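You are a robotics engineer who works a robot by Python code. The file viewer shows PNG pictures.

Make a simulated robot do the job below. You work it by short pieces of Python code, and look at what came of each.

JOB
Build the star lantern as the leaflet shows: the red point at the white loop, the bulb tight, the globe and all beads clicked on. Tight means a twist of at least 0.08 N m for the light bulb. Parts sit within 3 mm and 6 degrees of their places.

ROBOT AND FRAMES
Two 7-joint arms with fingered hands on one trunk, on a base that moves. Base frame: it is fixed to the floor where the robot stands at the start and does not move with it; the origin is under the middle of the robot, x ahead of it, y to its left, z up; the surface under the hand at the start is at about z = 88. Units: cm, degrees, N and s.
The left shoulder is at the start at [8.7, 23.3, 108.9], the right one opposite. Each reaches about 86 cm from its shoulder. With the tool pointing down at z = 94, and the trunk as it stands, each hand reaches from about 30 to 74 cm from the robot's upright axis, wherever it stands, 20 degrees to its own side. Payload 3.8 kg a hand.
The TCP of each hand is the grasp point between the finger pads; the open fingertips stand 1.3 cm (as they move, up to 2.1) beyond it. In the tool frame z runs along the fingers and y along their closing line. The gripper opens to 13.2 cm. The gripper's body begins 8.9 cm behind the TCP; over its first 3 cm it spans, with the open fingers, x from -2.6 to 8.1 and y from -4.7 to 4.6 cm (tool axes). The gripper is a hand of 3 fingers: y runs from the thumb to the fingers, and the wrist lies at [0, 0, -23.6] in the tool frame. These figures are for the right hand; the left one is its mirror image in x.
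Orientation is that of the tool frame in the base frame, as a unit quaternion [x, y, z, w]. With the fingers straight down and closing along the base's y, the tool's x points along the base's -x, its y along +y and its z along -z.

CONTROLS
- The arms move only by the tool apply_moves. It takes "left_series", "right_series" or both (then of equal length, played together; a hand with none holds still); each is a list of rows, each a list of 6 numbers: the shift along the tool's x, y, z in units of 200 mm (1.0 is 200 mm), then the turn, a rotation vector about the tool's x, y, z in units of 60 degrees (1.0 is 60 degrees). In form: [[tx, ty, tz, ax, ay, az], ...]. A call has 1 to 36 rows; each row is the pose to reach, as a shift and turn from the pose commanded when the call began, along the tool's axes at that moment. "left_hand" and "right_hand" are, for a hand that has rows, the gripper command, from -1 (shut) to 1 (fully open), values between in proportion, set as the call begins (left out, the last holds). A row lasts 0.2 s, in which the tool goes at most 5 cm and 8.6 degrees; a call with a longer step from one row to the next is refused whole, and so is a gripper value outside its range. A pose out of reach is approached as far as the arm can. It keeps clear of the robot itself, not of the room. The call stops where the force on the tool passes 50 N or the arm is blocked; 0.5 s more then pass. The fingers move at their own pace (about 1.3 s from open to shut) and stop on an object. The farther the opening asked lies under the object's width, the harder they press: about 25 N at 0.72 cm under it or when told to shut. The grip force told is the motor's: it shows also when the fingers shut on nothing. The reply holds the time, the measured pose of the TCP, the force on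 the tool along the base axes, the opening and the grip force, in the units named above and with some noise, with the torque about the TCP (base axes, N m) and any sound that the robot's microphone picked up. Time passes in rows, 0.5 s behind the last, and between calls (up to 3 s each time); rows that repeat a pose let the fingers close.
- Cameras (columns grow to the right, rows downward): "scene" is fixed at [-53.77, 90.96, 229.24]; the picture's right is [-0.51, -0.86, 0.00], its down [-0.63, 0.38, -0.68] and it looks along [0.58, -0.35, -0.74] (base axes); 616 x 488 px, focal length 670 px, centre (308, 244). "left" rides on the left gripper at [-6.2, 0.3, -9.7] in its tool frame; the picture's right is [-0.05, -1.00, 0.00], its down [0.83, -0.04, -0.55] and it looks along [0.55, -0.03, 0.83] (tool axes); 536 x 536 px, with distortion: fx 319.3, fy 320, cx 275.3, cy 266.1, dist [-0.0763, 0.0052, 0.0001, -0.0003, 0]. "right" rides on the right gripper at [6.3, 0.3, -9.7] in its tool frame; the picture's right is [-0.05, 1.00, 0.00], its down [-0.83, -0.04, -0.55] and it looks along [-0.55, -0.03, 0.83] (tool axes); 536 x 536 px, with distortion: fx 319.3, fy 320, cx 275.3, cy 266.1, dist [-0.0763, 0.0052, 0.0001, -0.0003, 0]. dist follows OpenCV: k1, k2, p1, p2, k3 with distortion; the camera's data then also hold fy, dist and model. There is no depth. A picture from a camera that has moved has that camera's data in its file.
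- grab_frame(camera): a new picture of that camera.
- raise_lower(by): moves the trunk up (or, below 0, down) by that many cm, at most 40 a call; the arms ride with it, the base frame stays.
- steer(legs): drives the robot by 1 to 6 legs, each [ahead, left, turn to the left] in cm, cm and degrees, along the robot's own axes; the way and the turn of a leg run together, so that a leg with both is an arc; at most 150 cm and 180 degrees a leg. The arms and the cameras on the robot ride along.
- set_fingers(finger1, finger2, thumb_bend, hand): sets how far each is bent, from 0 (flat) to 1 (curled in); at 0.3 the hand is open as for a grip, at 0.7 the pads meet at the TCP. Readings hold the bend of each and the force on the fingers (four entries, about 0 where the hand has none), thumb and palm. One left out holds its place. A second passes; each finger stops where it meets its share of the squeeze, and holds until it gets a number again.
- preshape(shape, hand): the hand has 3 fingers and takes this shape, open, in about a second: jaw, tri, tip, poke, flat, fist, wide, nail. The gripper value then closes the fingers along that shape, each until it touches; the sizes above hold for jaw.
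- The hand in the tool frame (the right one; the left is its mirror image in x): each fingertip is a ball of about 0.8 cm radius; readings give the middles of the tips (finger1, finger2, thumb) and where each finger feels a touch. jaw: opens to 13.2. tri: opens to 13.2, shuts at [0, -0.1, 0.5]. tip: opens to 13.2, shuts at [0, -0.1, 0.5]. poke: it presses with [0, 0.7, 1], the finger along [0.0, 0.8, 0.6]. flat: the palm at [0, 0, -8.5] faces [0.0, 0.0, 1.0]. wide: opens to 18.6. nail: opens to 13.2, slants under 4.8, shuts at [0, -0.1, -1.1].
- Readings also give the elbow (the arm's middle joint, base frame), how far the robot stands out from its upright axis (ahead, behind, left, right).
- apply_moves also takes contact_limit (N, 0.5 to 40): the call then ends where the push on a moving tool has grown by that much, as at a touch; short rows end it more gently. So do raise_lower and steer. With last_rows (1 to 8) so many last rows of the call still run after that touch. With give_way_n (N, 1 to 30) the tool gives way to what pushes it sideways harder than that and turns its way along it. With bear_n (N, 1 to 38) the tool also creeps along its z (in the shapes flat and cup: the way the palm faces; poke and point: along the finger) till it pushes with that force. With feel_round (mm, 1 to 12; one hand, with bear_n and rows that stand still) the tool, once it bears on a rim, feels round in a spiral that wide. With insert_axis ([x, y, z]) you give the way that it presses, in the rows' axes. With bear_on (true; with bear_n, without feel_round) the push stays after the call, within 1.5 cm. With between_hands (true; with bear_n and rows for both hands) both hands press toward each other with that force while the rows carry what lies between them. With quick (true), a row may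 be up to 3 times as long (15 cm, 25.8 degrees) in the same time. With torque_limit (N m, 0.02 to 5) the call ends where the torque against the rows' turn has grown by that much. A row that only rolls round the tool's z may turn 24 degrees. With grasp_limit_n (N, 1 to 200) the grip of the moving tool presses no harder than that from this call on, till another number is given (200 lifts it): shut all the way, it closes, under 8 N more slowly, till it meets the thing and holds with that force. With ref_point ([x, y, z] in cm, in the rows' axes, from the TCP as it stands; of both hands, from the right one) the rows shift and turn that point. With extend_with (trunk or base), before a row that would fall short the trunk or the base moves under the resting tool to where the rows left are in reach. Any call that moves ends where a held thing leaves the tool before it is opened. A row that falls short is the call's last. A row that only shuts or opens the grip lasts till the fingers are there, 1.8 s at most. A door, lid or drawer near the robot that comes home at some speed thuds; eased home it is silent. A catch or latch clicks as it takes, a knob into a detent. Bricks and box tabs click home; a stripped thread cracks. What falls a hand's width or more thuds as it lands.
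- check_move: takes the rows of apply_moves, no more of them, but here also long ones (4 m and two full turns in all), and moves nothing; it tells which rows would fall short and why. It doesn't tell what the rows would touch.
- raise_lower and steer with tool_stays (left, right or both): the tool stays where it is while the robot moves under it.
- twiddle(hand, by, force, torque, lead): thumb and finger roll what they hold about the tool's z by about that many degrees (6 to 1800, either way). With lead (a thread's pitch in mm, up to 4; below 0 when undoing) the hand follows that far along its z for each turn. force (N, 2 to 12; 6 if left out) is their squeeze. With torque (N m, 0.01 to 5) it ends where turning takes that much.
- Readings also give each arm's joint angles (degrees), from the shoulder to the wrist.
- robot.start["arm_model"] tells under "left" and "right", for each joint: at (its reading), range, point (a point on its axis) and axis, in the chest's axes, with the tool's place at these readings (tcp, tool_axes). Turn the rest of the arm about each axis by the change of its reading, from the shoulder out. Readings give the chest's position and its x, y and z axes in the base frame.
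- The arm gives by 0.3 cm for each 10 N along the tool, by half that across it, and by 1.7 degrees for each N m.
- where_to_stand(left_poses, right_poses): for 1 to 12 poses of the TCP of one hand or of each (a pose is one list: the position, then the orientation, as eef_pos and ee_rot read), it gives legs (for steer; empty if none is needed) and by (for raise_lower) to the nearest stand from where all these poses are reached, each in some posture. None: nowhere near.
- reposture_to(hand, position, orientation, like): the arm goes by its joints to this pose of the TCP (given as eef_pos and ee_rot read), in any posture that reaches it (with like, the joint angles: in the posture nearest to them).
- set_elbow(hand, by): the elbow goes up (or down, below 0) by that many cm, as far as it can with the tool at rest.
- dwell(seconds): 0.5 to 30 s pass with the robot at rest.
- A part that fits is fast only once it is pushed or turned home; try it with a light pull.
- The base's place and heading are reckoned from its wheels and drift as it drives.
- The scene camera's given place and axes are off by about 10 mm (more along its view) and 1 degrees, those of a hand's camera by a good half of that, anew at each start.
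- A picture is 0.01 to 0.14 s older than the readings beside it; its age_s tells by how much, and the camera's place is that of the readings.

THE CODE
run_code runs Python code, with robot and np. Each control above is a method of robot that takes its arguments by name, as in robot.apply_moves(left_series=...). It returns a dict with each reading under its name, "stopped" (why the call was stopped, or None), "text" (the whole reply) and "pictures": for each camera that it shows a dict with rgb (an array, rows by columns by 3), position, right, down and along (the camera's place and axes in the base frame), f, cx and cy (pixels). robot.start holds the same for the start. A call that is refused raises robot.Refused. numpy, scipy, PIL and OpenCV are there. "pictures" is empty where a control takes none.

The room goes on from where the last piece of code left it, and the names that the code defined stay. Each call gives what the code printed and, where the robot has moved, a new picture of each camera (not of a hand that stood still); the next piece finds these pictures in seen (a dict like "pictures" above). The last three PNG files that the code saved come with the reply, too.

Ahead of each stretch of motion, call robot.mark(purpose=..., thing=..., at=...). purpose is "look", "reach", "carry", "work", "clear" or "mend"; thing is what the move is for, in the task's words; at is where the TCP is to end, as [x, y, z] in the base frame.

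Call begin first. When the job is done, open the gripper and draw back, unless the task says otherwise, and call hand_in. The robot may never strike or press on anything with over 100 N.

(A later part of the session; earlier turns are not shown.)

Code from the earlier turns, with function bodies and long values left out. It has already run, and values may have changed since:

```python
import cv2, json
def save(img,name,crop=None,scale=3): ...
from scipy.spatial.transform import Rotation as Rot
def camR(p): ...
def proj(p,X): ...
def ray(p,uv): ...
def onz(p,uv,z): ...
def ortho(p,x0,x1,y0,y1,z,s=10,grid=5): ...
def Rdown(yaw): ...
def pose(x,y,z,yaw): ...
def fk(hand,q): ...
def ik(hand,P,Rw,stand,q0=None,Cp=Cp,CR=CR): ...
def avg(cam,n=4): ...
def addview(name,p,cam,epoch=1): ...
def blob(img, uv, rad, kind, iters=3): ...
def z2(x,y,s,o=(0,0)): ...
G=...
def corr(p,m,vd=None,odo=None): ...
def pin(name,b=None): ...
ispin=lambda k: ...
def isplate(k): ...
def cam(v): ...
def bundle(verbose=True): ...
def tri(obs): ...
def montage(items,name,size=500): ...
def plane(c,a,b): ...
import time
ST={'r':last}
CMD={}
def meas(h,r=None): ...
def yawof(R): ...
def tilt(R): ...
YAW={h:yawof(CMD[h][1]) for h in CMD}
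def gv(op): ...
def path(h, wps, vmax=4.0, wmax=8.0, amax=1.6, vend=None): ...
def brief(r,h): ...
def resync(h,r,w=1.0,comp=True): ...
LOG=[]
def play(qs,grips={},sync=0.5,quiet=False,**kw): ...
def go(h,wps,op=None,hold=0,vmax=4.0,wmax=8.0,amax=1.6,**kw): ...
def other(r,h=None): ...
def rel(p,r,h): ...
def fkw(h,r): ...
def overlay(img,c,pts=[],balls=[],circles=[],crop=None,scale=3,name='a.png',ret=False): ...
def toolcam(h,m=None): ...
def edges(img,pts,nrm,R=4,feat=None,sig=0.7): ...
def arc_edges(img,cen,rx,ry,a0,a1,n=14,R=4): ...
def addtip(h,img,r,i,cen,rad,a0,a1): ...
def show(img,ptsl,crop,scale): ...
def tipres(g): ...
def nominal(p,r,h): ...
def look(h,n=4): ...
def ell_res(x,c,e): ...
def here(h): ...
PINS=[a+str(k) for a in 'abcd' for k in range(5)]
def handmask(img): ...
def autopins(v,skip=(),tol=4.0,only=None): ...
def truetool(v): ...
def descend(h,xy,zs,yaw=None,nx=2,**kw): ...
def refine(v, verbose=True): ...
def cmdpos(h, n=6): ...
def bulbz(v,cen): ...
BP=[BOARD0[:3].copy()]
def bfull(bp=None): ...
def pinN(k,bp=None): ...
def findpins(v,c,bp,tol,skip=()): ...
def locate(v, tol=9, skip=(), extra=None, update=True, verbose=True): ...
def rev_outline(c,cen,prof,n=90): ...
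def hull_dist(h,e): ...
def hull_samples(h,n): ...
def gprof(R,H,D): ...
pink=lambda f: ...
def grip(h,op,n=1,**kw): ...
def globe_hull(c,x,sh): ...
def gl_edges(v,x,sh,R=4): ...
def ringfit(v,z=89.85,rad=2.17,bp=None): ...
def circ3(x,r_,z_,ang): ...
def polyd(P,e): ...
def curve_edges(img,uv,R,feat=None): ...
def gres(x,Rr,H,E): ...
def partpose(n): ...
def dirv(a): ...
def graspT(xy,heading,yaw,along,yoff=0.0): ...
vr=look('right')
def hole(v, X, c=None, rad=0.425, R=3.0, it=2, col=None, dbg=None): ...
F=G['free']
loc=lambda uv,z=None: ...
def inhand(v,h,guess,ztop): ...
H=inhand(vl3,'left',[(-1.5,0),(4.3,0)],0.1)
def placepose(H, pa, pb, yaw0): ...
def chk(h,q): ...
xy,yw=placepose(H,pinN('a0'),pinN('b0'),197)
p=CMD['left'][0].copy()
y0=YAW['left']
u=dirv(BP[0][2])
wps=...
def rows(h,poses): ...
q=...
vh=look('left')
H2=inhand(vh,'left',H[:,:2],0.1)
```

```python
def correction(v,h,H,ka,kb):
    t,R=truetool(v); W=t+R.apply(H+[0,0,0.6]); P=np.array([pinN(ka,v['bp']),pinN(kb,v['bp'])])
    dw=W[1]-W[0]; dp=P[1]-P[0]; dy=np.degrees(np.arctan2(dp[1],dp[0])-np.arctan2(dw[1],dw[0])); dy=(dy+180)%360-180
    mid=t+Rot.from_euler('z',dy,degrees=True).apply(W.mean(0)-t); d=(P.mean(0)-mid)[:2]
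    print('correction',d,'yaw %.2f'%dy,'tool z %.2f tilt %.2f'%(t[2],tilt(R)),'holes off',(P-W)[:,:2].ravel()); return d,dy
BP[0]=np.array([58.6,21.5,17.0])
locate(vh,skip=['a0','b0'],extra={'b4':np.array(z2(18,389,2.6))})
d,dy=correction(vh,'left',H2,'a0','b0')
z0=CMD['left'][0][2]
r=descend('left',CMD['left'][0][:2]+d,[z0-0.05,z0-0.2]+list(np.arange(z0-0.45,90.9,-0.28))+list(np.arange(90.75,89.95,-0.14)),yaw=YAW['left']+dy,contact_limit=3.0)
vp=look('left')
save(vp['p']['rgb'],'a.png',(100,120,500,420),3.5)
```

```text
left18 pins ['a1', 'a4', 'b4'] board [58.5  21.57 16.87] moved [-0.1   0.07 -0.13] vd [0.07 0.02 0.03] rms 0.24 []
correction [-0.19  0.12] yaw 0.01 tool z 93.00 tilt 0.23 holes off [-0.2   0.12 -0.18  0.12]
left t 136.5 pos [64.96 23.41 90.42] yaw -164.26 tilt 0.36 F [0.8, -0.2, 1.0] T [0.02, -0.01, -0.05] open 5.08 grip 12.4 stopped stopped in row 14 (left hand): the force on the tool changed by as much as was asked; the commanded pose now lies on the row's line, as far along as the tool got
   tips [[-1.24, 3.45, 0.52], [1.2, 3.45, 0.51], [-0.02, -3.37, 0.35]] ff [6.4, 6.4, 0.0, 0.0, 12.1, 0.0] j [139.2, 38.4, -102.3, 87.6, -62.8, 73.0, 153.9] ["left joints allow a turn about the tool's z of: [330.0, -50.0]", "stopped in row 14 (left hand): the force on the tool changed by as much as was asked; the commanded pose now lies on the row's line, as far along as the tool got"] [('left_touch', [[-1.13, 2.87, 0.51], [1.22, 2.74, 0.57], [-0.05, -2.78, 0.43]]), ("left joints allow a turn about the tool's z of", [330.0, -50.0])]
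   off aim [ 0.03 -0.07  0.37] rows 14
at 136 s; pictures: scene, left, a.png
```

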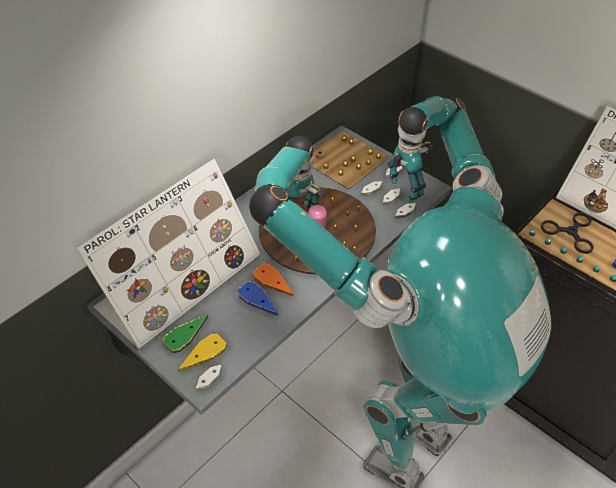

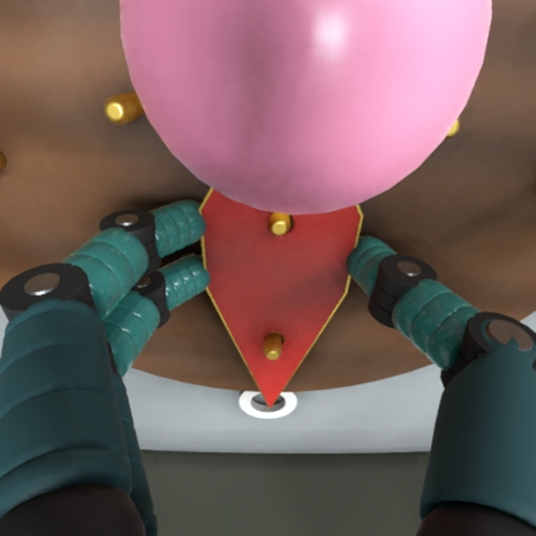

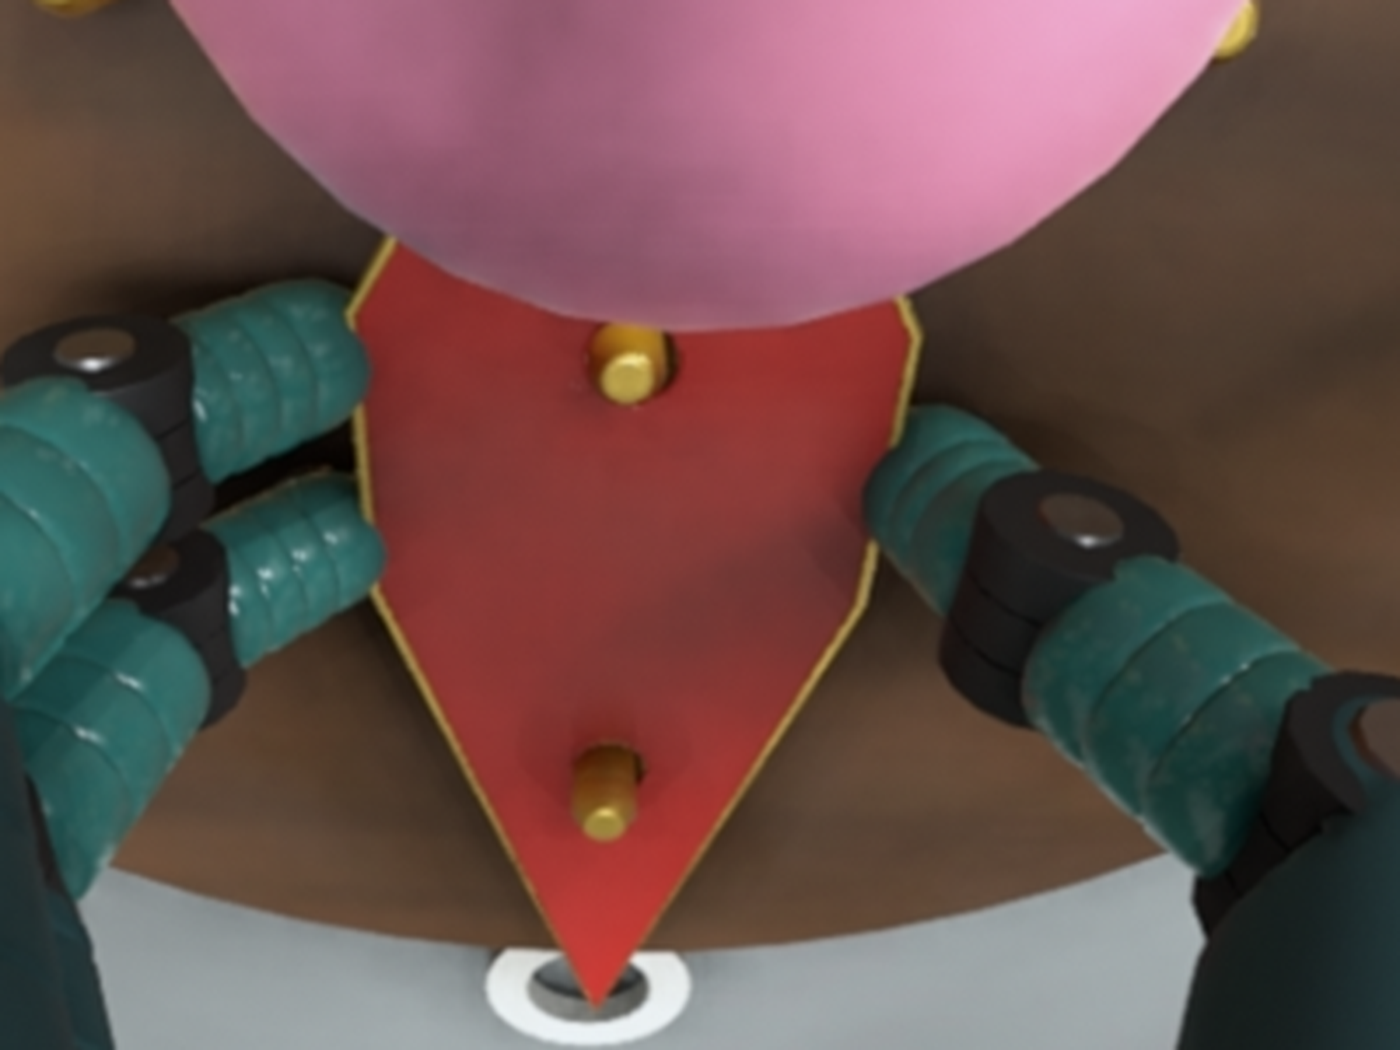

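```python
def leave(h,zup=2.6):
    p=CMD[h][0]; return [(p[0],p[1],p[2]+zup,YAW[h])]
def run(h,wps,op=None,pre=0,hold=0,vmax=4.2,wmax=8.3,amax=1.3,**kw):
    q=[np.array(here(h))]*pre+path(h,wps,vmax,wmax,amax); q=q+[q[-1]]*hold
    if not chk(h,q): raise RuntimeError('short')
    r=None
    while len(q)>36:
        r=play({h:q[:30]},{h:None if op is None else gv(op)},sync=0,quiet=True,**kw); q=q[30:]; op=None
    return play({h:q},{h:None if op is None else gv(op)},**kw)
xy,hd=partpose('green'); ywl=hd+180
gl=graspT(xy,hd,ywl,1.45,0.0)
p=CMD['left'][0].copy(); y0=YAW['left']; print(y0,ywl,gl)
robot.mark(purpose="reach",thing="green point",at=[float(gl[0]),float(gl[1]),89.5])
r=run('left',[(p[0]+.1,p[1],93.5,y0),(p[0]-.3,p[1]+1.8,98.3,y0-5),(57,36,99.5,170),(46.5,56,98,125),(gl[0],gl[1]-1.5,94.5,ywl+1),(*gl,91.2,ywl)],op=6.35,pre=2)
vl=look('left')
def seepart(v,h,ka,kb):
    t,R=truetool(v); out=[]
    for k in (ka,kb):
        uv,X,rad,e=hole(v,F[k],rad=0.45); print('  ',k,X-F[k],'r %.3f e %.3f'%(rad,e)); out.append(X)
    L=R.inv().apply(np.array(out)-t); print('   in tool',L.ravel(),'apart %.3f'%np.linalg.norm(L[0]-L[1])); return L
L=seepart(vl,'left','green_i','green_o')
save(vl['p']['rgb'],'a.png',(0,60,536,440),2.8)
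```

```text
195.7422958528541 106.94722482115449 [43.53 70.73]
22 rows: every row is in reach
left t 141.2 pos [43.4  70.64 91.3 ] yaw -252.91 tilt 0.58 F [-0.1, 0.0, -0.1] T [0.01, 0.0, 0.0] open 6.34 grip 0.0 stopped None
   tips [[-1.2, 4.01, 0.56], [1.23, 4.02, 0.48], [-0.02, -4.03, 0.43]] ff [0.0, 0.1, 0.1, 0.1, 0.1, 0.0] j [125.7, 102.2, -102.1, 89.1, -74.4, 85.0, 5.6] ["left joints allow a turn about the tool's z of: [170.0, -160.0]"] [("left joints allow a turn about the tool's z of", [170.0, -160.0])]
   off aim [-0.13 -0.09  0.1 ] rows 22
   green_i [-0.02  0.16  0.  ] r 0.476 e 0.014
   green_o [-0.05  0.23  0.  ] r 0.444 e 0.003
   in tool [-1.57 -0.19  1.99  4.16 -0.18  1.94] apart 5.735
at 141 s; pictures: scene, left, a.png
```

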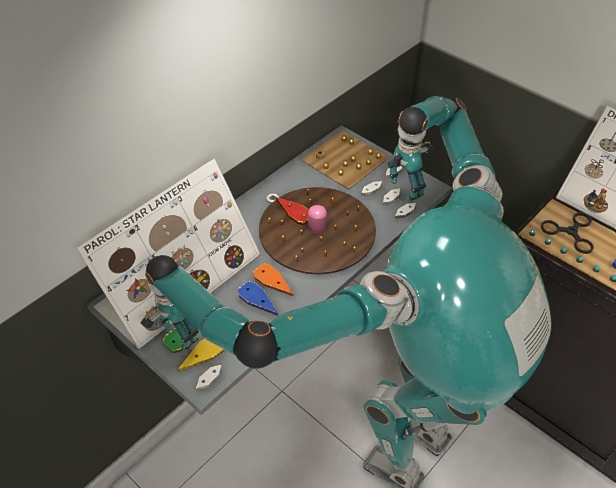

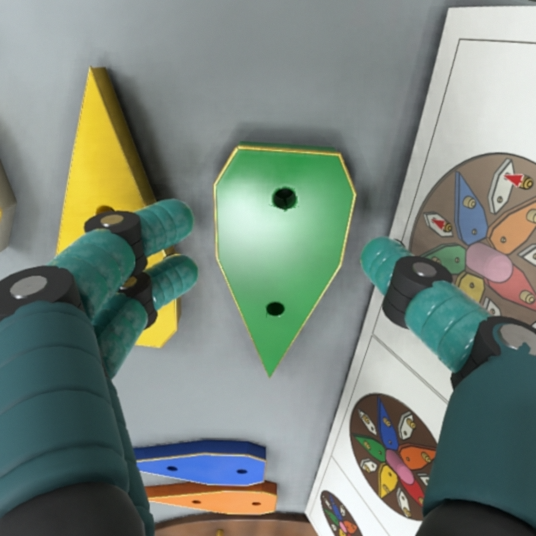

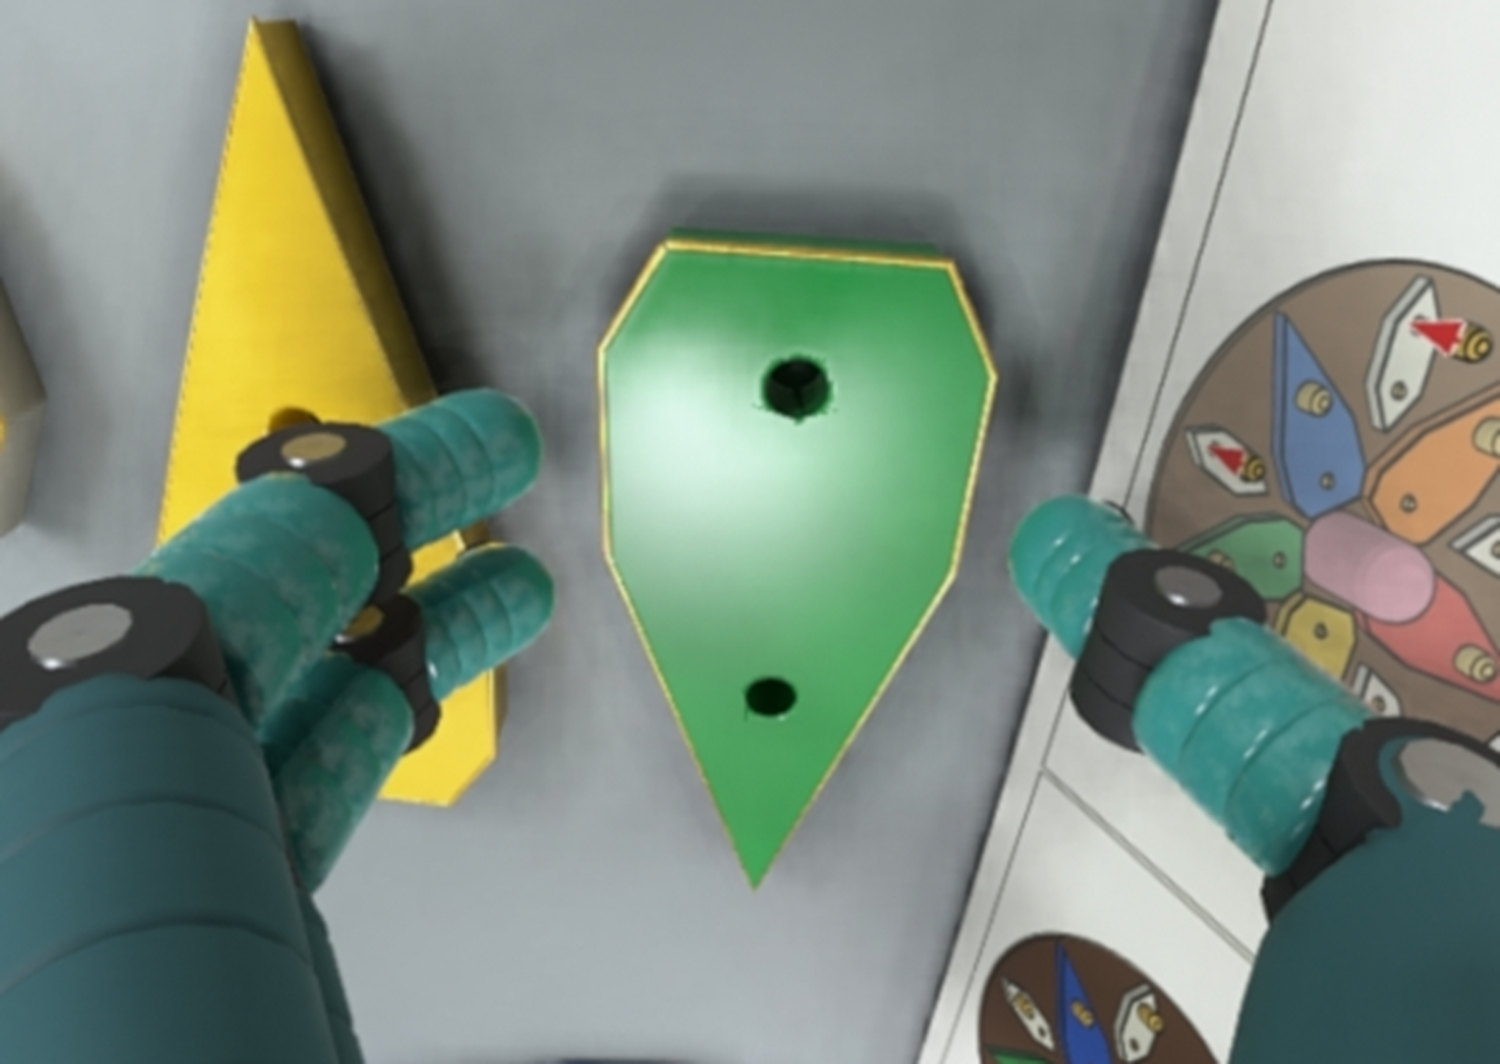

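```python
def play(qs,grips={},sync=0.5,quiet=False,**kw):
    n=max(len(q) for q in qs.values()); args={}
    for h,q in qs.items():
        q=list(q)+[q[-1]]*(n-len(q))
        args[h+'_series']=[[float(x) for x in row] for row in rows(h,[(a[:3],Rdown(a[3])) for a in q])]
        if grips.get(h) is not None: args[h+'_hand']=grips[h]
    r=robot.apply_moves(**args,**kw); ST['r']=r; LOG.append(r['text'])
    for h,q in qs.items():
        CMD[h]=(np.array(q[-1][:3]),Rdown(q[-1][3])); YAW[h]=q[-1][3]
        m=meas(h,r)[0]; err=m-CMD[h][0]; Fz=r[h+'_contact_force'][2]
        if (r['stopped'] or 'bear_n' in kw) and np.linalg.norm(err[:2])<0.4:
            CMD[h]=(np.r_[CMD[h][0][:2],m[2]-(0.035*Fz if 'bear_n' in kw else 0)],CMD[h][1])
        elif np.linalg.norm(err[:2])>=0.4 or r['stopped']: resync(h,r,1.0)
        elif np.linalg.norm(r[h+'_contact_force'])<2.5: resync(h,r,sync,comp=False)
        if not quiet: brief(r,h); print('   off aim',err,'rows',n)
    return r
def grip(h,op,n=1,**kw):
    r=robot.apply_moves(**{h+'_series':[[0.]*6]*n,h+'_hand':gv(op)},**kw); ST['r']=r; LOG.append(r['text']); brief(r,h); return r
def brief(r,h):
    p,R=meas(h,r)
    extra=[l for l in r['text'].split('\n') if not l.startswith(('left_','right_','t:','trunk','robot x','stands','chest','left joints allow','right joints allow','stopped'))]
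    print(h,'t',r['t'],'pos',p,'yaw %.2f tilt %.2f'%(yawof(R)%360,tilt(R)),'F',r[h+'_contact_force'],r.get(h+'_mean force',''),'T',r[h+'_torque'],'open',r[h+'_opening'],'grip',r[h+'_grasp_force'],'stopped',(r['stopped'] or '')[:75])
    print('   tips',r[h+'_fingertips'],'ff',r[h+'_finger forces'],'touch',r.get(h+'_touch'),'j',r[h+'_joint angles'],extra)
def pickdown(h,L,want,zend=89.52,yoff=0.0,force=12):
    # L: two holes in the tool frame; want: tool x of the first hole
    ax=L[1]-L[0]; sgn=np.sign(ax[0]); ang=np.degrees(np.arctan2(ax[1]*sgn,ax[0]*sgn))
    a=ax[:2]/np.linalg.norm(ax[:2])*sgn; nn=np.array([-a[1],a[0]])
    tcp=L[0][:2]-want*a-yoff*nn
    xy=(CMD[h][0]+CMD[h][1].apply([tcp[0],tcp[1],0]))[:2]; z0=CMD[h][0][2]
    print('shift',tcp,'turn %.2f'%-ang)
    zs=[z0-0.15,z0-0.45]+list(np.linspace(z0-0.9,zend+0.4,2))+[zend+0.15,zend]
    r=descend(h,xy,zs,yaw=YAW[h]-ang,contact_limit=3.0)
    if meas(h)[0][2]>zend+0.25: print('NOT DOWN'); return None
    return grip(h,0,grasp_limit_n=force)
r=pickdown('left',L,-1.45,89.5,yoff=-0.03)
v=look('left'); H=inhand(v,'left',[(-1.45,0),(4.35,0)],meas('left')[0][2]-G['zplate'])
```

```text
shift [-0.12 -0.16] turn -0.17
left t 142.7 pos [43.6  70.94 89.81] yaw 106.99 tilt 0.23 F [-0.1, -0.9, 0.8]  T [0.02, -0.04, 0.05] open 6.34 grip 0.0 stopped 
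   tips [[-1.2, 4.01, 0.56], [1.23, 4.02, 0.48], [-0.02, -4.03, 0.43]] ff [0.0, 0.0, 0.0, 0.0, 0.0, 0.0] touch None j [123.6, 101.8, -102.6, 88.9, -74.1, 82.1, 5.0] []
   off aim [0.02 0.09 0.31] rows 6
NOT DOWN
  hole [-1.39  0.05  0.44] r 0.482 e 0.019
  hole [4.41 0.05 0.44] r 0.443 e 0.004
  apart 5.799
at 143 s; pictures: scene, left
```

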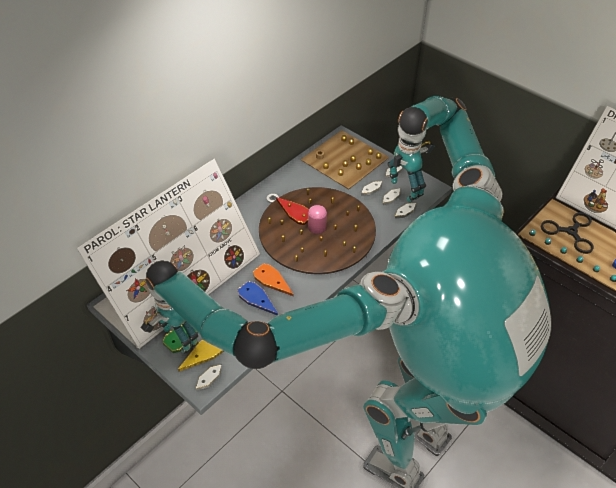

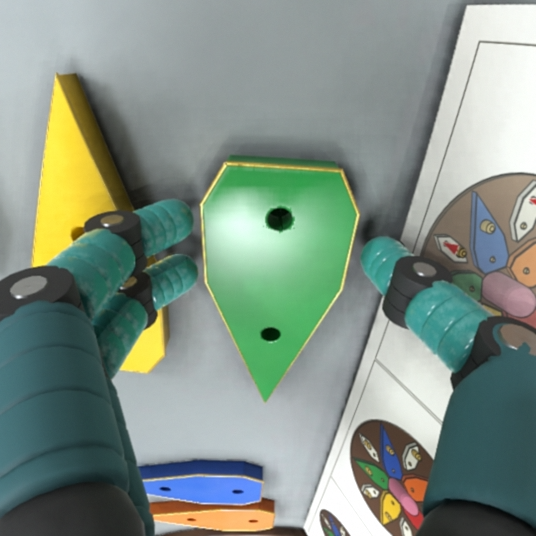

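```python
print('planner',cmdpos('left'),'mine',CMD['left'][0],'read',meas('left')[0],'fk',fkw('left',ST['r'])[0], ST['r']['trunk travel left (down, up)'])
print('right planner',cmdpos('right'),'mine',CMD['right'][0],'read',meas('right')[0])
```

```text
planner [43.57 70.93 89.76] mine [43.59 70.89 89.66] read [43.6  70.94 89.81] fk [43.52 70.9  89.85] [-37.3, 10.8]
right planner [52.28 -3.22 97.94] mine [52.25 -3.25 97.82] read [52.23 -3.21 97.85]
at 143 s; pictures: scene
```

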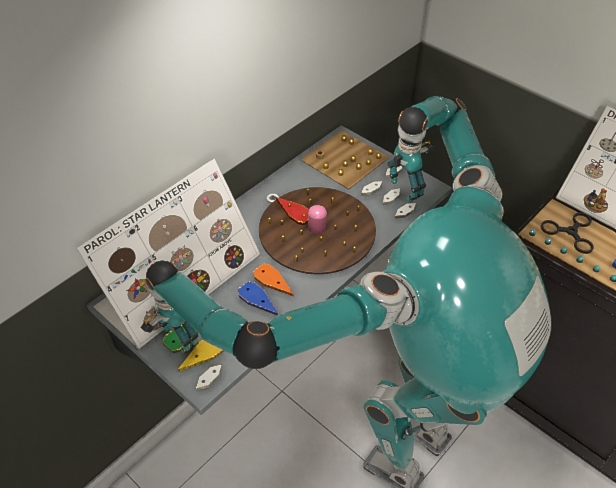

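```python
import re
def ptips(h,row):
    tx=robot.check_move(**{h+'_series':[[float(x) for x in row]]})['text']
    return np.array(json.loads(re.search(r'base frame\): (\[\[.*\]\])',tx).group(1))).mean(0)
def syncp(h,orient=True,verbose=False):
    p0,R0=CMD[h]
    if orient:
        c0=ptips(h,[0]*6); ex=(ptips(h,[4,0,0,0,0,0])-c0)/80; ey=(ptips(h,[0,4,0,0,0,0])-c0)/80
        U,_,Vt=np.linalg.svd(np.c_[ex,ey,np.cross(ex,ey)]); CMD[h]=(p0,Rot.from_matrix(U@Vt))
        YAW[h]+=(yawof(CMD[h][1])-YAW[h]+180)%360-180
    CMD[h]=(cmdpos(h,3),CMD[h][1])
    if verbose: print('sync',h,CMD[h][0]-p0,np.degrees((CMD[h][1]*R0.inv()).as_rotvec()),'read-cmd',meas(h)[0]-CMD[h][0])
t0=time.time(); syncp('left',verbose=True); print(time.time()-t0); syncp('right',verbose=True)
r=descend('left',CMD['left'][0][:2]+CMD['left'][1].apply([0.03,0.04,0])[:2],[89.62,89.5],contact_limit=3.0)
r=grip('left',0,grasp_limit_n=12)
v=look('left'); H=inhand(v,'left',[(-1.45,0),(4.35,0)],meas('left')[0][2]-G['zplate'])
```

```text
sync left [-0.02  0.03  0.1 ] [-0.07 -0.   -0.06] read-cmd [0.03 0.02 0.05]
1.6926865577697754
sync right [0.04 0.03 0.11] [-0.16  0.05 -0.02] read-cmd [-0.06  0.01 -0.08]
left t 143.4 pos [43.58 70.9  89.49] yaw 106.99 tilt 0.36 F [1.4, 0.2, 0.0]  T [-0.02, 0.0, 0.03] open 6.34 grip 0.1 stopped 
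   tips [[-1.2, 4.01, 0.56], [1.23, 4.02, 0.48], [-0.02, -4.03, 0.43]] ff [0.0, 0.0, 0.1, 0.1, 0.1, 0.0] touch None j [123.4, 101.9, -102.7, 89.2, -74.2, 81.6, 5.2] []
   off aim [ 0.04  0.02 -0.01] rows 2
left t 144.6 pos [43.58 70.91 89.48] yaw 106.99 tilt 0.36 F [0.1, -0.2, -0.9] [-0.1, 0.11, -0.06] T [0.02, 0.02, 0.0] open 5.18 grip 12.3 stopped 
   tips [[-1.21, 3.39, 0.59], [1.16, 3.43, 0.5], [-0.05, -3.41, 0.45]] ff [5.1, 5.0, 0.0, 0.1, 10.1, 0.1] touch [[-1.11, 2.8, 0.51], [1.14, 2.81, 0.53], [0.0, -2.78, 0.39]] j [123.4, 101.8, -102.7, 89.2, -74.2, 81.6, 5.2] []
  hole [-1.47 -0.04  0.11] r 0.481 e 0.018
  hole [ 4.29 -0.02  0.11] r 0.441 e 0.005
  apart 5.758
at 145 s; pictures: scene, left
```

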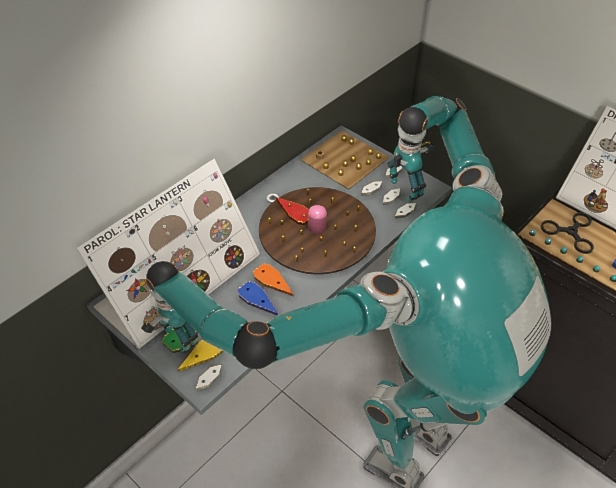

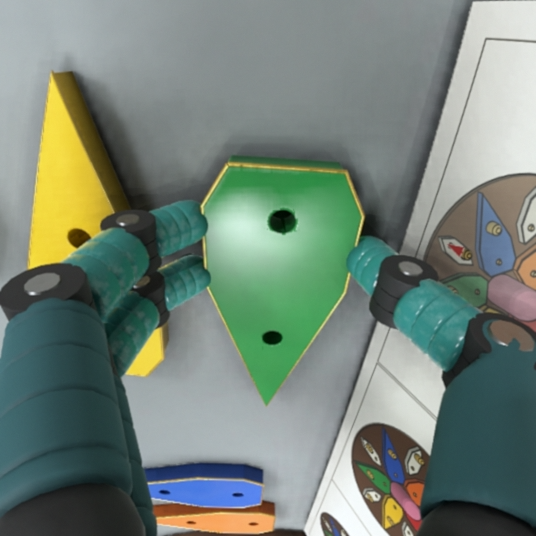

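```python
def play(qs,grips={},quiet=False,sync=None,**kw):
    n=max(len(q) for q in qs.values()); args={}
    for h,q in qs.items():
        q=list(q)+[q[-1]]*(n-len(q))
        args[h+'_series']=[[float(x) for x in row] for row in rows(h,[(a[:3],Rdown(a[3])) for a in q])]
        if grips.get(h) is not None: args[h+'_hand']=grips[h]
    r=robot.apply_moves(**args,**kw); ST['r']=r; LOG.append(r['text'])
    for h,q in qs.items():
        aim=np.array(q[-1][:3]); CMD[h]=(aim,Rdown(q[-1][3])); YAW[h]=q[-1][3]
        syncp(h,orient=len(q)>9 or r['stopped'] is not None)
        if not quiet: brief(r,h); print('   read-aim',meas(h,r)[0]-aim,'cmd-aim',CMD[h][0]-aim,'rows',n)
    return r
def carry_point(name,k,yaw0,via,H,h='left'):
    xy,yw=placepose(H,pinN('a%d'%k),pinN('b%d'%k),yaw0); u=dirv(BP[0][2]+72*k)
    p=CMD[h][0].copy(); y0=YAW[h]
    wps=[(p[0],p[1],91.8,y0)]+via(xy,yw,u)+[(*(xy+0.9*u),96.0,yw),(*(xy+0.05*u),93.3,yw)]
    robot.mark(purpose="carry",thing=name+" point",at=[float(xy[0]),float(xy[1]),90.4])
    r=run(h,wps,hold=1)
    v=look(h); H2=inhand(v,h,H[:,:2],H[0,2]); locate(v,skip=['a%d'%k,'b%d'%k])
    overlay(v['p']['rgb'],cam(v),pts=[pinN(k_) for k_ in PINS],scale=2.4)
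    return v,H2
vh,H2=carry_point('green',3,53,lambda xy,yw,u:[(43.8,66,96,104),(47,44,99.3,82),(*(xy+2*u+[-1,4]),99,yw+4)],H)
d,dy=correction(vh,'left',H2,'a3','b3')
```

```text
21 rows: every row is in reach
left t 149.1 pos [54.43 16.08 93.34] yaw 53.34 tilt 0.26 F [-0.5, -0.2, -0.3]  T [0.01, 0.0, -0.02] open 5.15 grip 12.3 stopped 
   tips [[-1.21, 3.39, 0.59], [1.16, 3.43, 0.5], [-0.05, -3.41, 0.45]] ff [5.1, 5.1, 0.0, 0.0, 10.3, 0.1] touch [[-1.12, 2.79, 0.45], [1.18, 2.89, 0.51], [0.02, -2.81, 0.34]] j [140.7, 39.3, -89.3, 108.5, -66.3, 76.9, 36.0] []
   read-aim [ 0.03 -0.13  0.04] cmd-aim [-0.08 -0.04  0.05] rows 21
  hole [-1.47 -0.07  0.11] r 0.455 e 0.004
  hole [ 4.28 -0.03  0.11] r 0.436 e 0.007
  apart 5.743
left23 pins ['a2', 'a4'] board [58.76 21.41 16.84] moved [ 0.26 -0.16 -0.03] vd [0.01 0.   0.  ] rms 0.03 []
correction [ 0.23 -0.03] yaw -0.02 tool z 93.34 tilt 0.25 holes off [ 0.25 -0.02  0.22 -0.05]
at 149 s; pictures: scene, left, a.png
```

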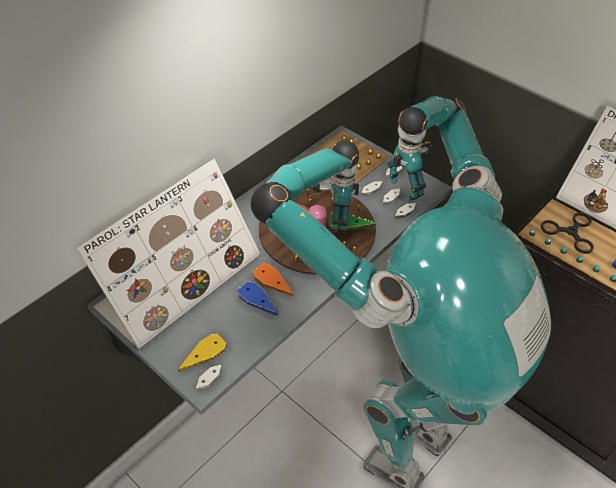

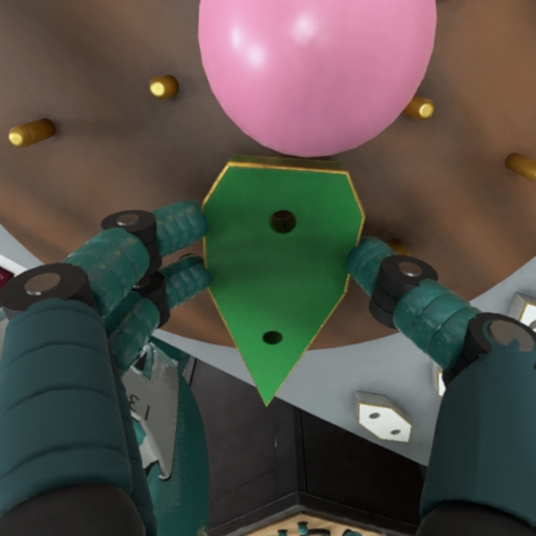

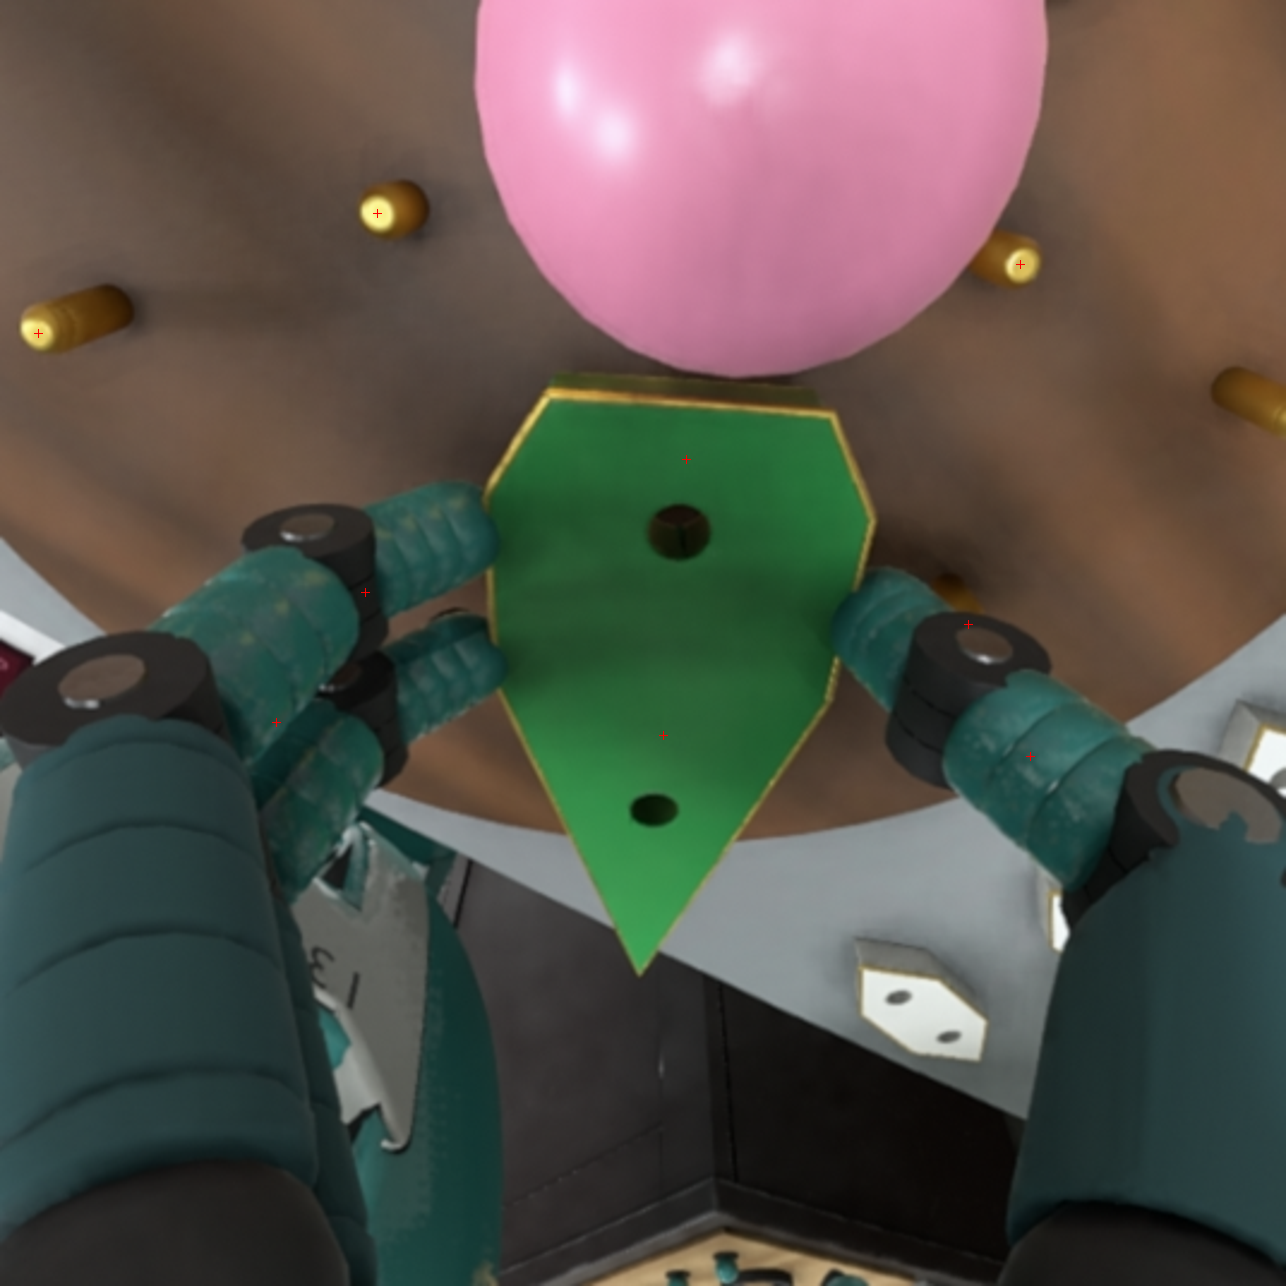

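```python
def rescale(H,h,D,w=0.7):
    c=toolcam(h)['position']; s=1+w*(D/np.linalg.norm(H[0]-H[1])-1); return c+(H-c)*s
def lower(h,d,dy,zend=90.0):
    z0=CMD[h][0][2]
    zs=[z0-0.15,z0-0.45]+list(np.arange(z0-0.8,90.95,-0.33))+list(np.arange(90.72,zend,-0.15))
    r=descend(h,CMD[h][0][:2]+d,zs,yaw=YAW[h]+dy,contact_limit=3.0)
    v=look(h); save(v['p']['rgb'],'a.png',(80,100,480,420),3.2); return v
d,dy=correction(vh,'left',rescale(H2,'left',5.79),'a3','b3')
vp=lower('left',d,dy)
```

```text
correction [0.26 0.  ] yaw -0.02 tool z 93.34 tilt 0.25 holes off [ 0.26  0.01  0.25 -0.  ]
left t 152.1 pos [54.72 16.19 90.46] yaw 53.34 tilt 0.26 F [-0.4, 0.5, 1.0]  T [0.0, 0.02, -0.01] open 5.15 grip 11.9 stopped stopped in row 12 (left hand): the force on the tool changed by as much as 
   tips [[-1.17, 3.26, 0.45], [1.16, 3.43, 0.5], [-0.05, -3.41, 0.45]] ff [5.7, 5.7, 0.0, 0.0, 11.5, 0.0] touch [[-1.1, 2.82, 0.58], [1.22, 2.82, 0.5], [0.03, -2.82, 0.38]] j [138.2, 38.1, -91.0, 109.2, -69.7, 74.6, 37.1] []
   read-aim [0.15 0.02 0.34] cmd-aim [-0.01 -0.    0.35] rows 12
at 152 s; pictures: scene, left, a.png
```

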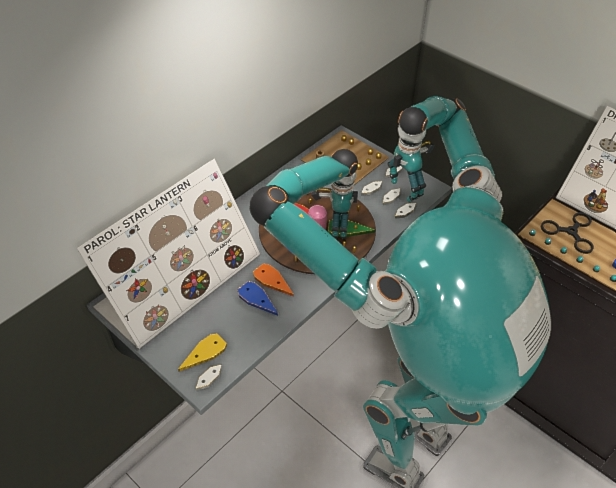

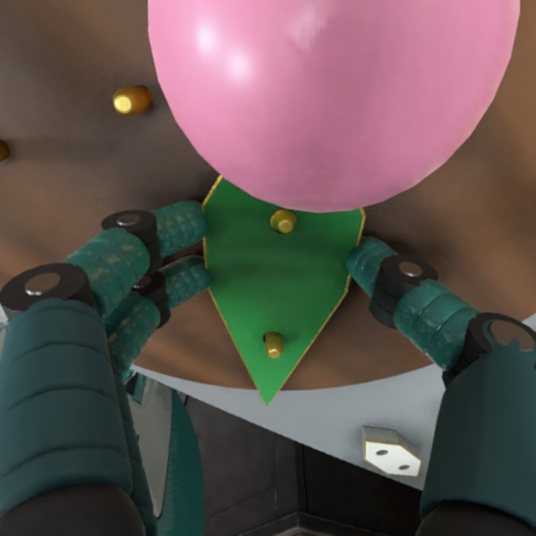

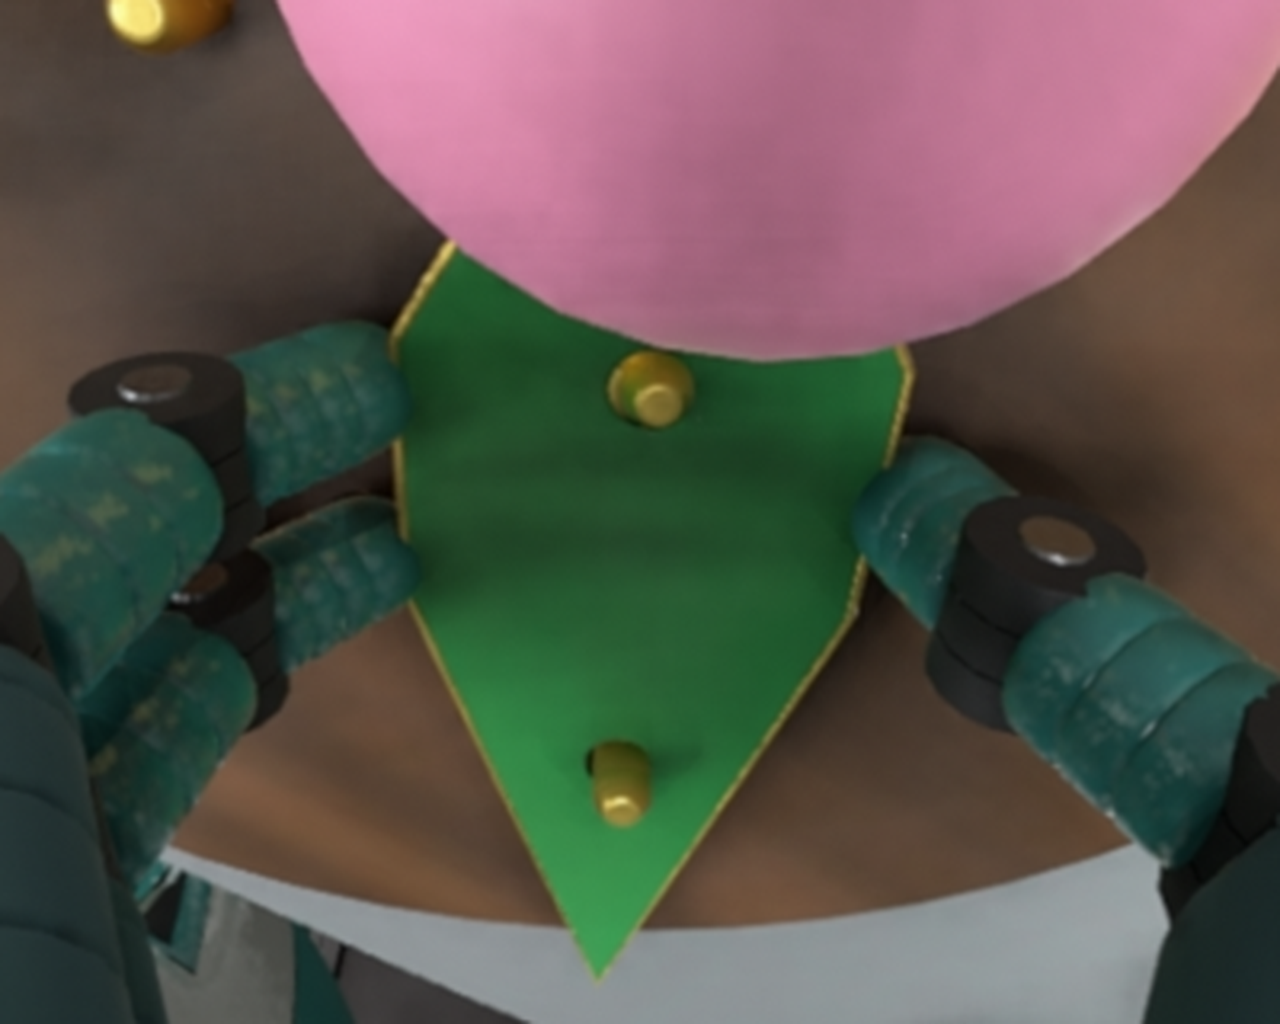

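```python
xy,hd=partpose('yellow'); ywl=hd
gl=graspT(xy,hd,ywl,1.45,0.0)
p=CMD['left'][0].copy(); y0=YAW['left']; print(y0,ywl,gl)
robot.mark(purpose="reach",thing="yellow point",at=[float(gl[0]),float(gl[1]),89.5])
r=run('left',[(p[0]-.1,p[1]-.1,93.5,y0),(p[0]-2,p[1]+1.5,98.3,y0+3),(47,32,99.2,70),(39.5,56,97,96),(gl[0]+.2,gl[1]-1.0,94,ywl),(*gl,91.2,ywl)],op=6.35,pre=2)
vl=look('left')
L=seepart(vl,'left','yellow_i','yellow_o')
save(vl['p']['rgb'],'a.png',(0,0,536,440),2.4)
```

```text
53.02027183793814 101.95339170168162 [37.28 64.65]
21 rows: every row is in reach
left t 156.5 pos [37.44 64.59 91.04] yaw 101.61 tilt 0.41 F [0.2, -0.5, 0.0]  T [0.06, 0.0, -0.01] open 6.28 grip 0.0 stopped 
   tips [[-1.21, 3.87, 0.52], [1.19, 3.94, 0.45], [0.03, -4.12, 0.38]] ff [0.0, 0.1, 0.1, 0.0, 0.0, 0.1] touch None j [122.5, 115.4, -95.3, 110.5, -75.7, 86.0, 9.3] []
   read-aim [ 0.16 -0.06 -0.16] cmd-aim [ 0.01  0.03 -0.05] rows 21
   yellow_i [0.04 0.2  0.  ] r 0.452 e 0.004
   yellow_o [0.07 0.15 0.  ] r 0.452 e 0.003
   in tool [ 1.2   0.07  1.69 -4.54  0.07  1.65] apart 5.740
at 157 s; pictures: scene, left, a.png
```

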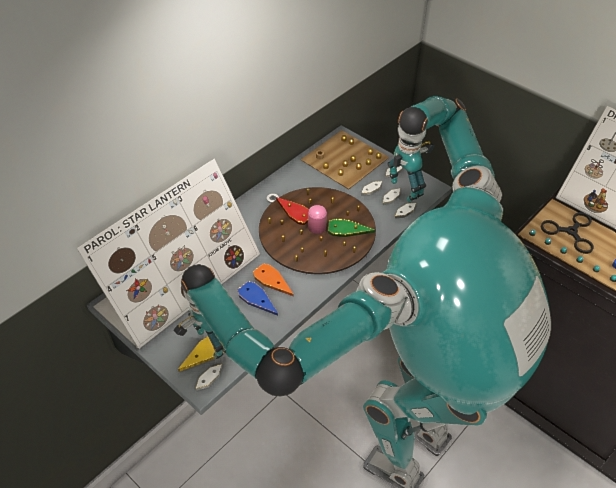

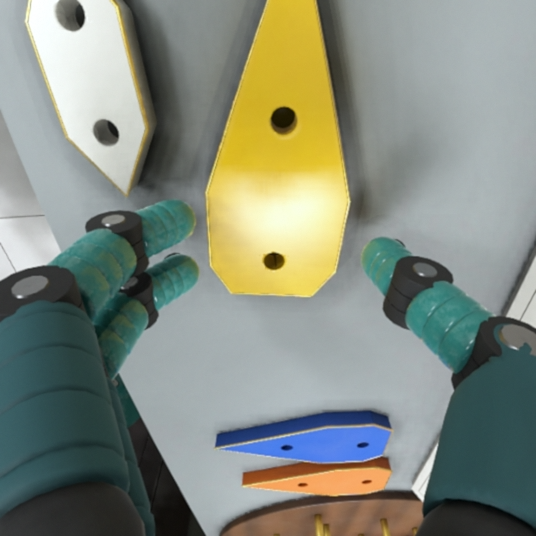

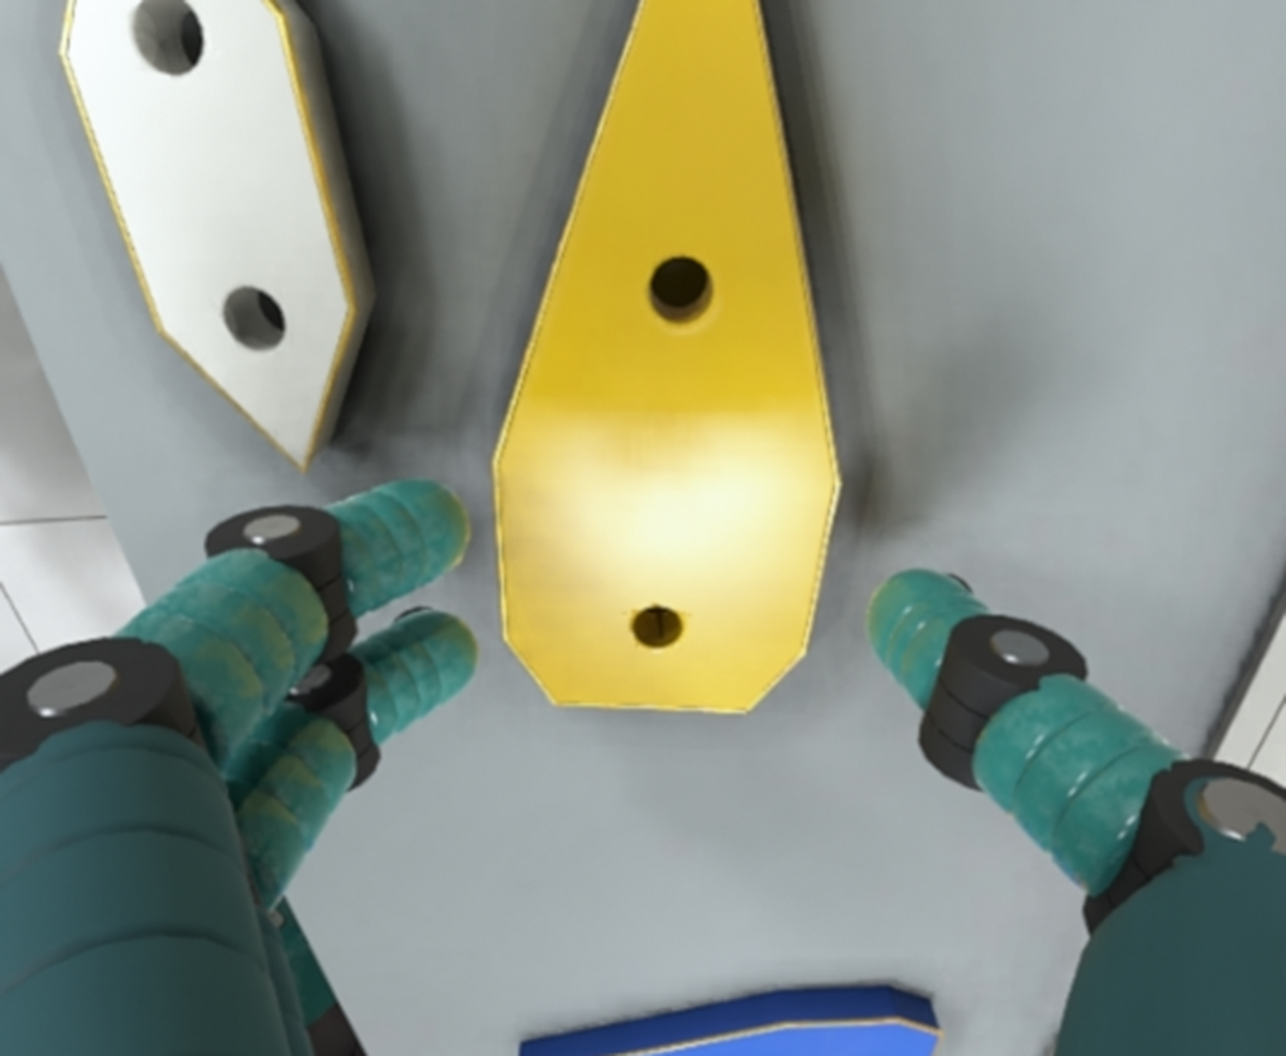

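```python
c=cam(vl)
for k,uv in (('w0_r',z2(254,318,2.4)),('w0_l',z2(168,37,2.4))):
    F[k]=hole(vl,onz(c,uv,G['zplate'])[0],rad=0.45)[1]; print(k,F[k])
r=pickdown('left',rescale(L,'left',5.79),1.45,89.5,yoff=-0.03)
assert r is not None and r['left_grasp_force']>8
v=look('left'); H=inhand(v,'left',[(1.45,0),(-4.35,0)],0.15)
vh,H2=carry_point('yellow',4,-55,lambda xy,yw,u:[(38.3,61,96,94),(46,42,99.6,35),(56,26,99.8,-20),(*(xy+1.8*u),98.7,yw+2)],H)
d,dy=correction(vh,'left',rescale(H2,'left',5.79),'a4','b4')
```

```text
w0_r [30.49 67.14 89.37]
w0_l [29.32 70.49 89.37]
shift [-0.2  0.1] turn 0.02
left t 158.0 pos [37.21 64.77 89.46] yaw 101.77 tilt 0.26 F [-0.4, 0.0, 0.1]  T [0.0, 0.02, -0.01] open 6.28 grip 0.0 stopped 
   tips [[-1.21, 3.87, 0.52], [1.19, 3.94, 0.45], [0.03, -4.12, 0.38]] ff [0.0, 0.0, 0.0, 0.1, 0.0, 0.0] touch None j [120.6, 115.4, -96.5, 111.0, -76.5, 83.0, 9.0] []
   read-aim [ 0.05 -0.09 -0.04] cmd-aim [-0.02 -0.01 -0.01] rows 6
left t 159.2 pos [37.21 64.78 89.48] yaw 101.77 tilt 0.26 F [0.8, -0.1, -1.1] [0.11, -0.01, 0.15] T [0.0, -0.02, 0.01] open 5.13 grip 12.2 stopped 
   tips [[-1.14, 3.39, 0.53], [1.17, 3.35, 0.52], [-0.05, -3.41, 0.39]] ff [5.2, 5.2, 0.0, 0.0, 10.4, 0.1] touch [[-1.23, 2.82, 0.55], [1.17, 2.75, 0.46], [-0.01, -2.79, 0.45]] j [120.6, 115.5, -96.5, 111.0, -76.5, 83.0, 9.0] []
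  hole [ 1.5  -0.06  0.15] r 0.453 e 0.003
  hole [-4.29 -0.07  0.15] r 0.460 e 0.002
  apart 5.783
27 rows: every row is in reach
left t 164.7 pos [62.68 15.9  93.4 ] yaw 304.82 tilt 0.16 F [0.0, -1.1, -0.9]  T [-0.01, 0.01, 0.03] open 5.13 grip 11.6 stopped 
   tips [[-1.14, 3.39, 0.53], [1.17, 3.35, 0.52], [-0.05, -3.41, 0.39]] ff [5.3, 5.3, 0.0, 0.1, 10.5, 0.0] touch [[-1.23, 2.88, 0.5], [1.19, 2.83, 0.48], [0.01, -2.74, 0.46]] j [130.1, 31.1, -78.5, 87.9, -75.2, 89.7, -82.3] []
   read-aim [0.01 0.01 0.1 ] cmd-aim [0.03 0.02 0.05] rows 27
  hole [ 1.5  -0.05  0.15] r 0.453 e 0.003
  hole [-4.3  -0.07  0.15] r 0.470 e 0.007
  apart 5.805
left27 pins ['a3', 'b1', 'b2', 'b3', 'c2', 'c3', 'c4', 'd1', 'd3', 'd4'] board [58.58 21.42 16.82] moved [-0.17  0.01 -0.02] vd [-0.03 -0.01 -0.1 ] rms 0.40 [('a3', [-1.0, -0.7])]
correction [-0.16  0.06] yaw 0.10 tool z 93.39 tilt 0.17 holes off [-0.16  0.06 -0.15  0.06]
at 165 s; pictures: scene, left, a.png
```

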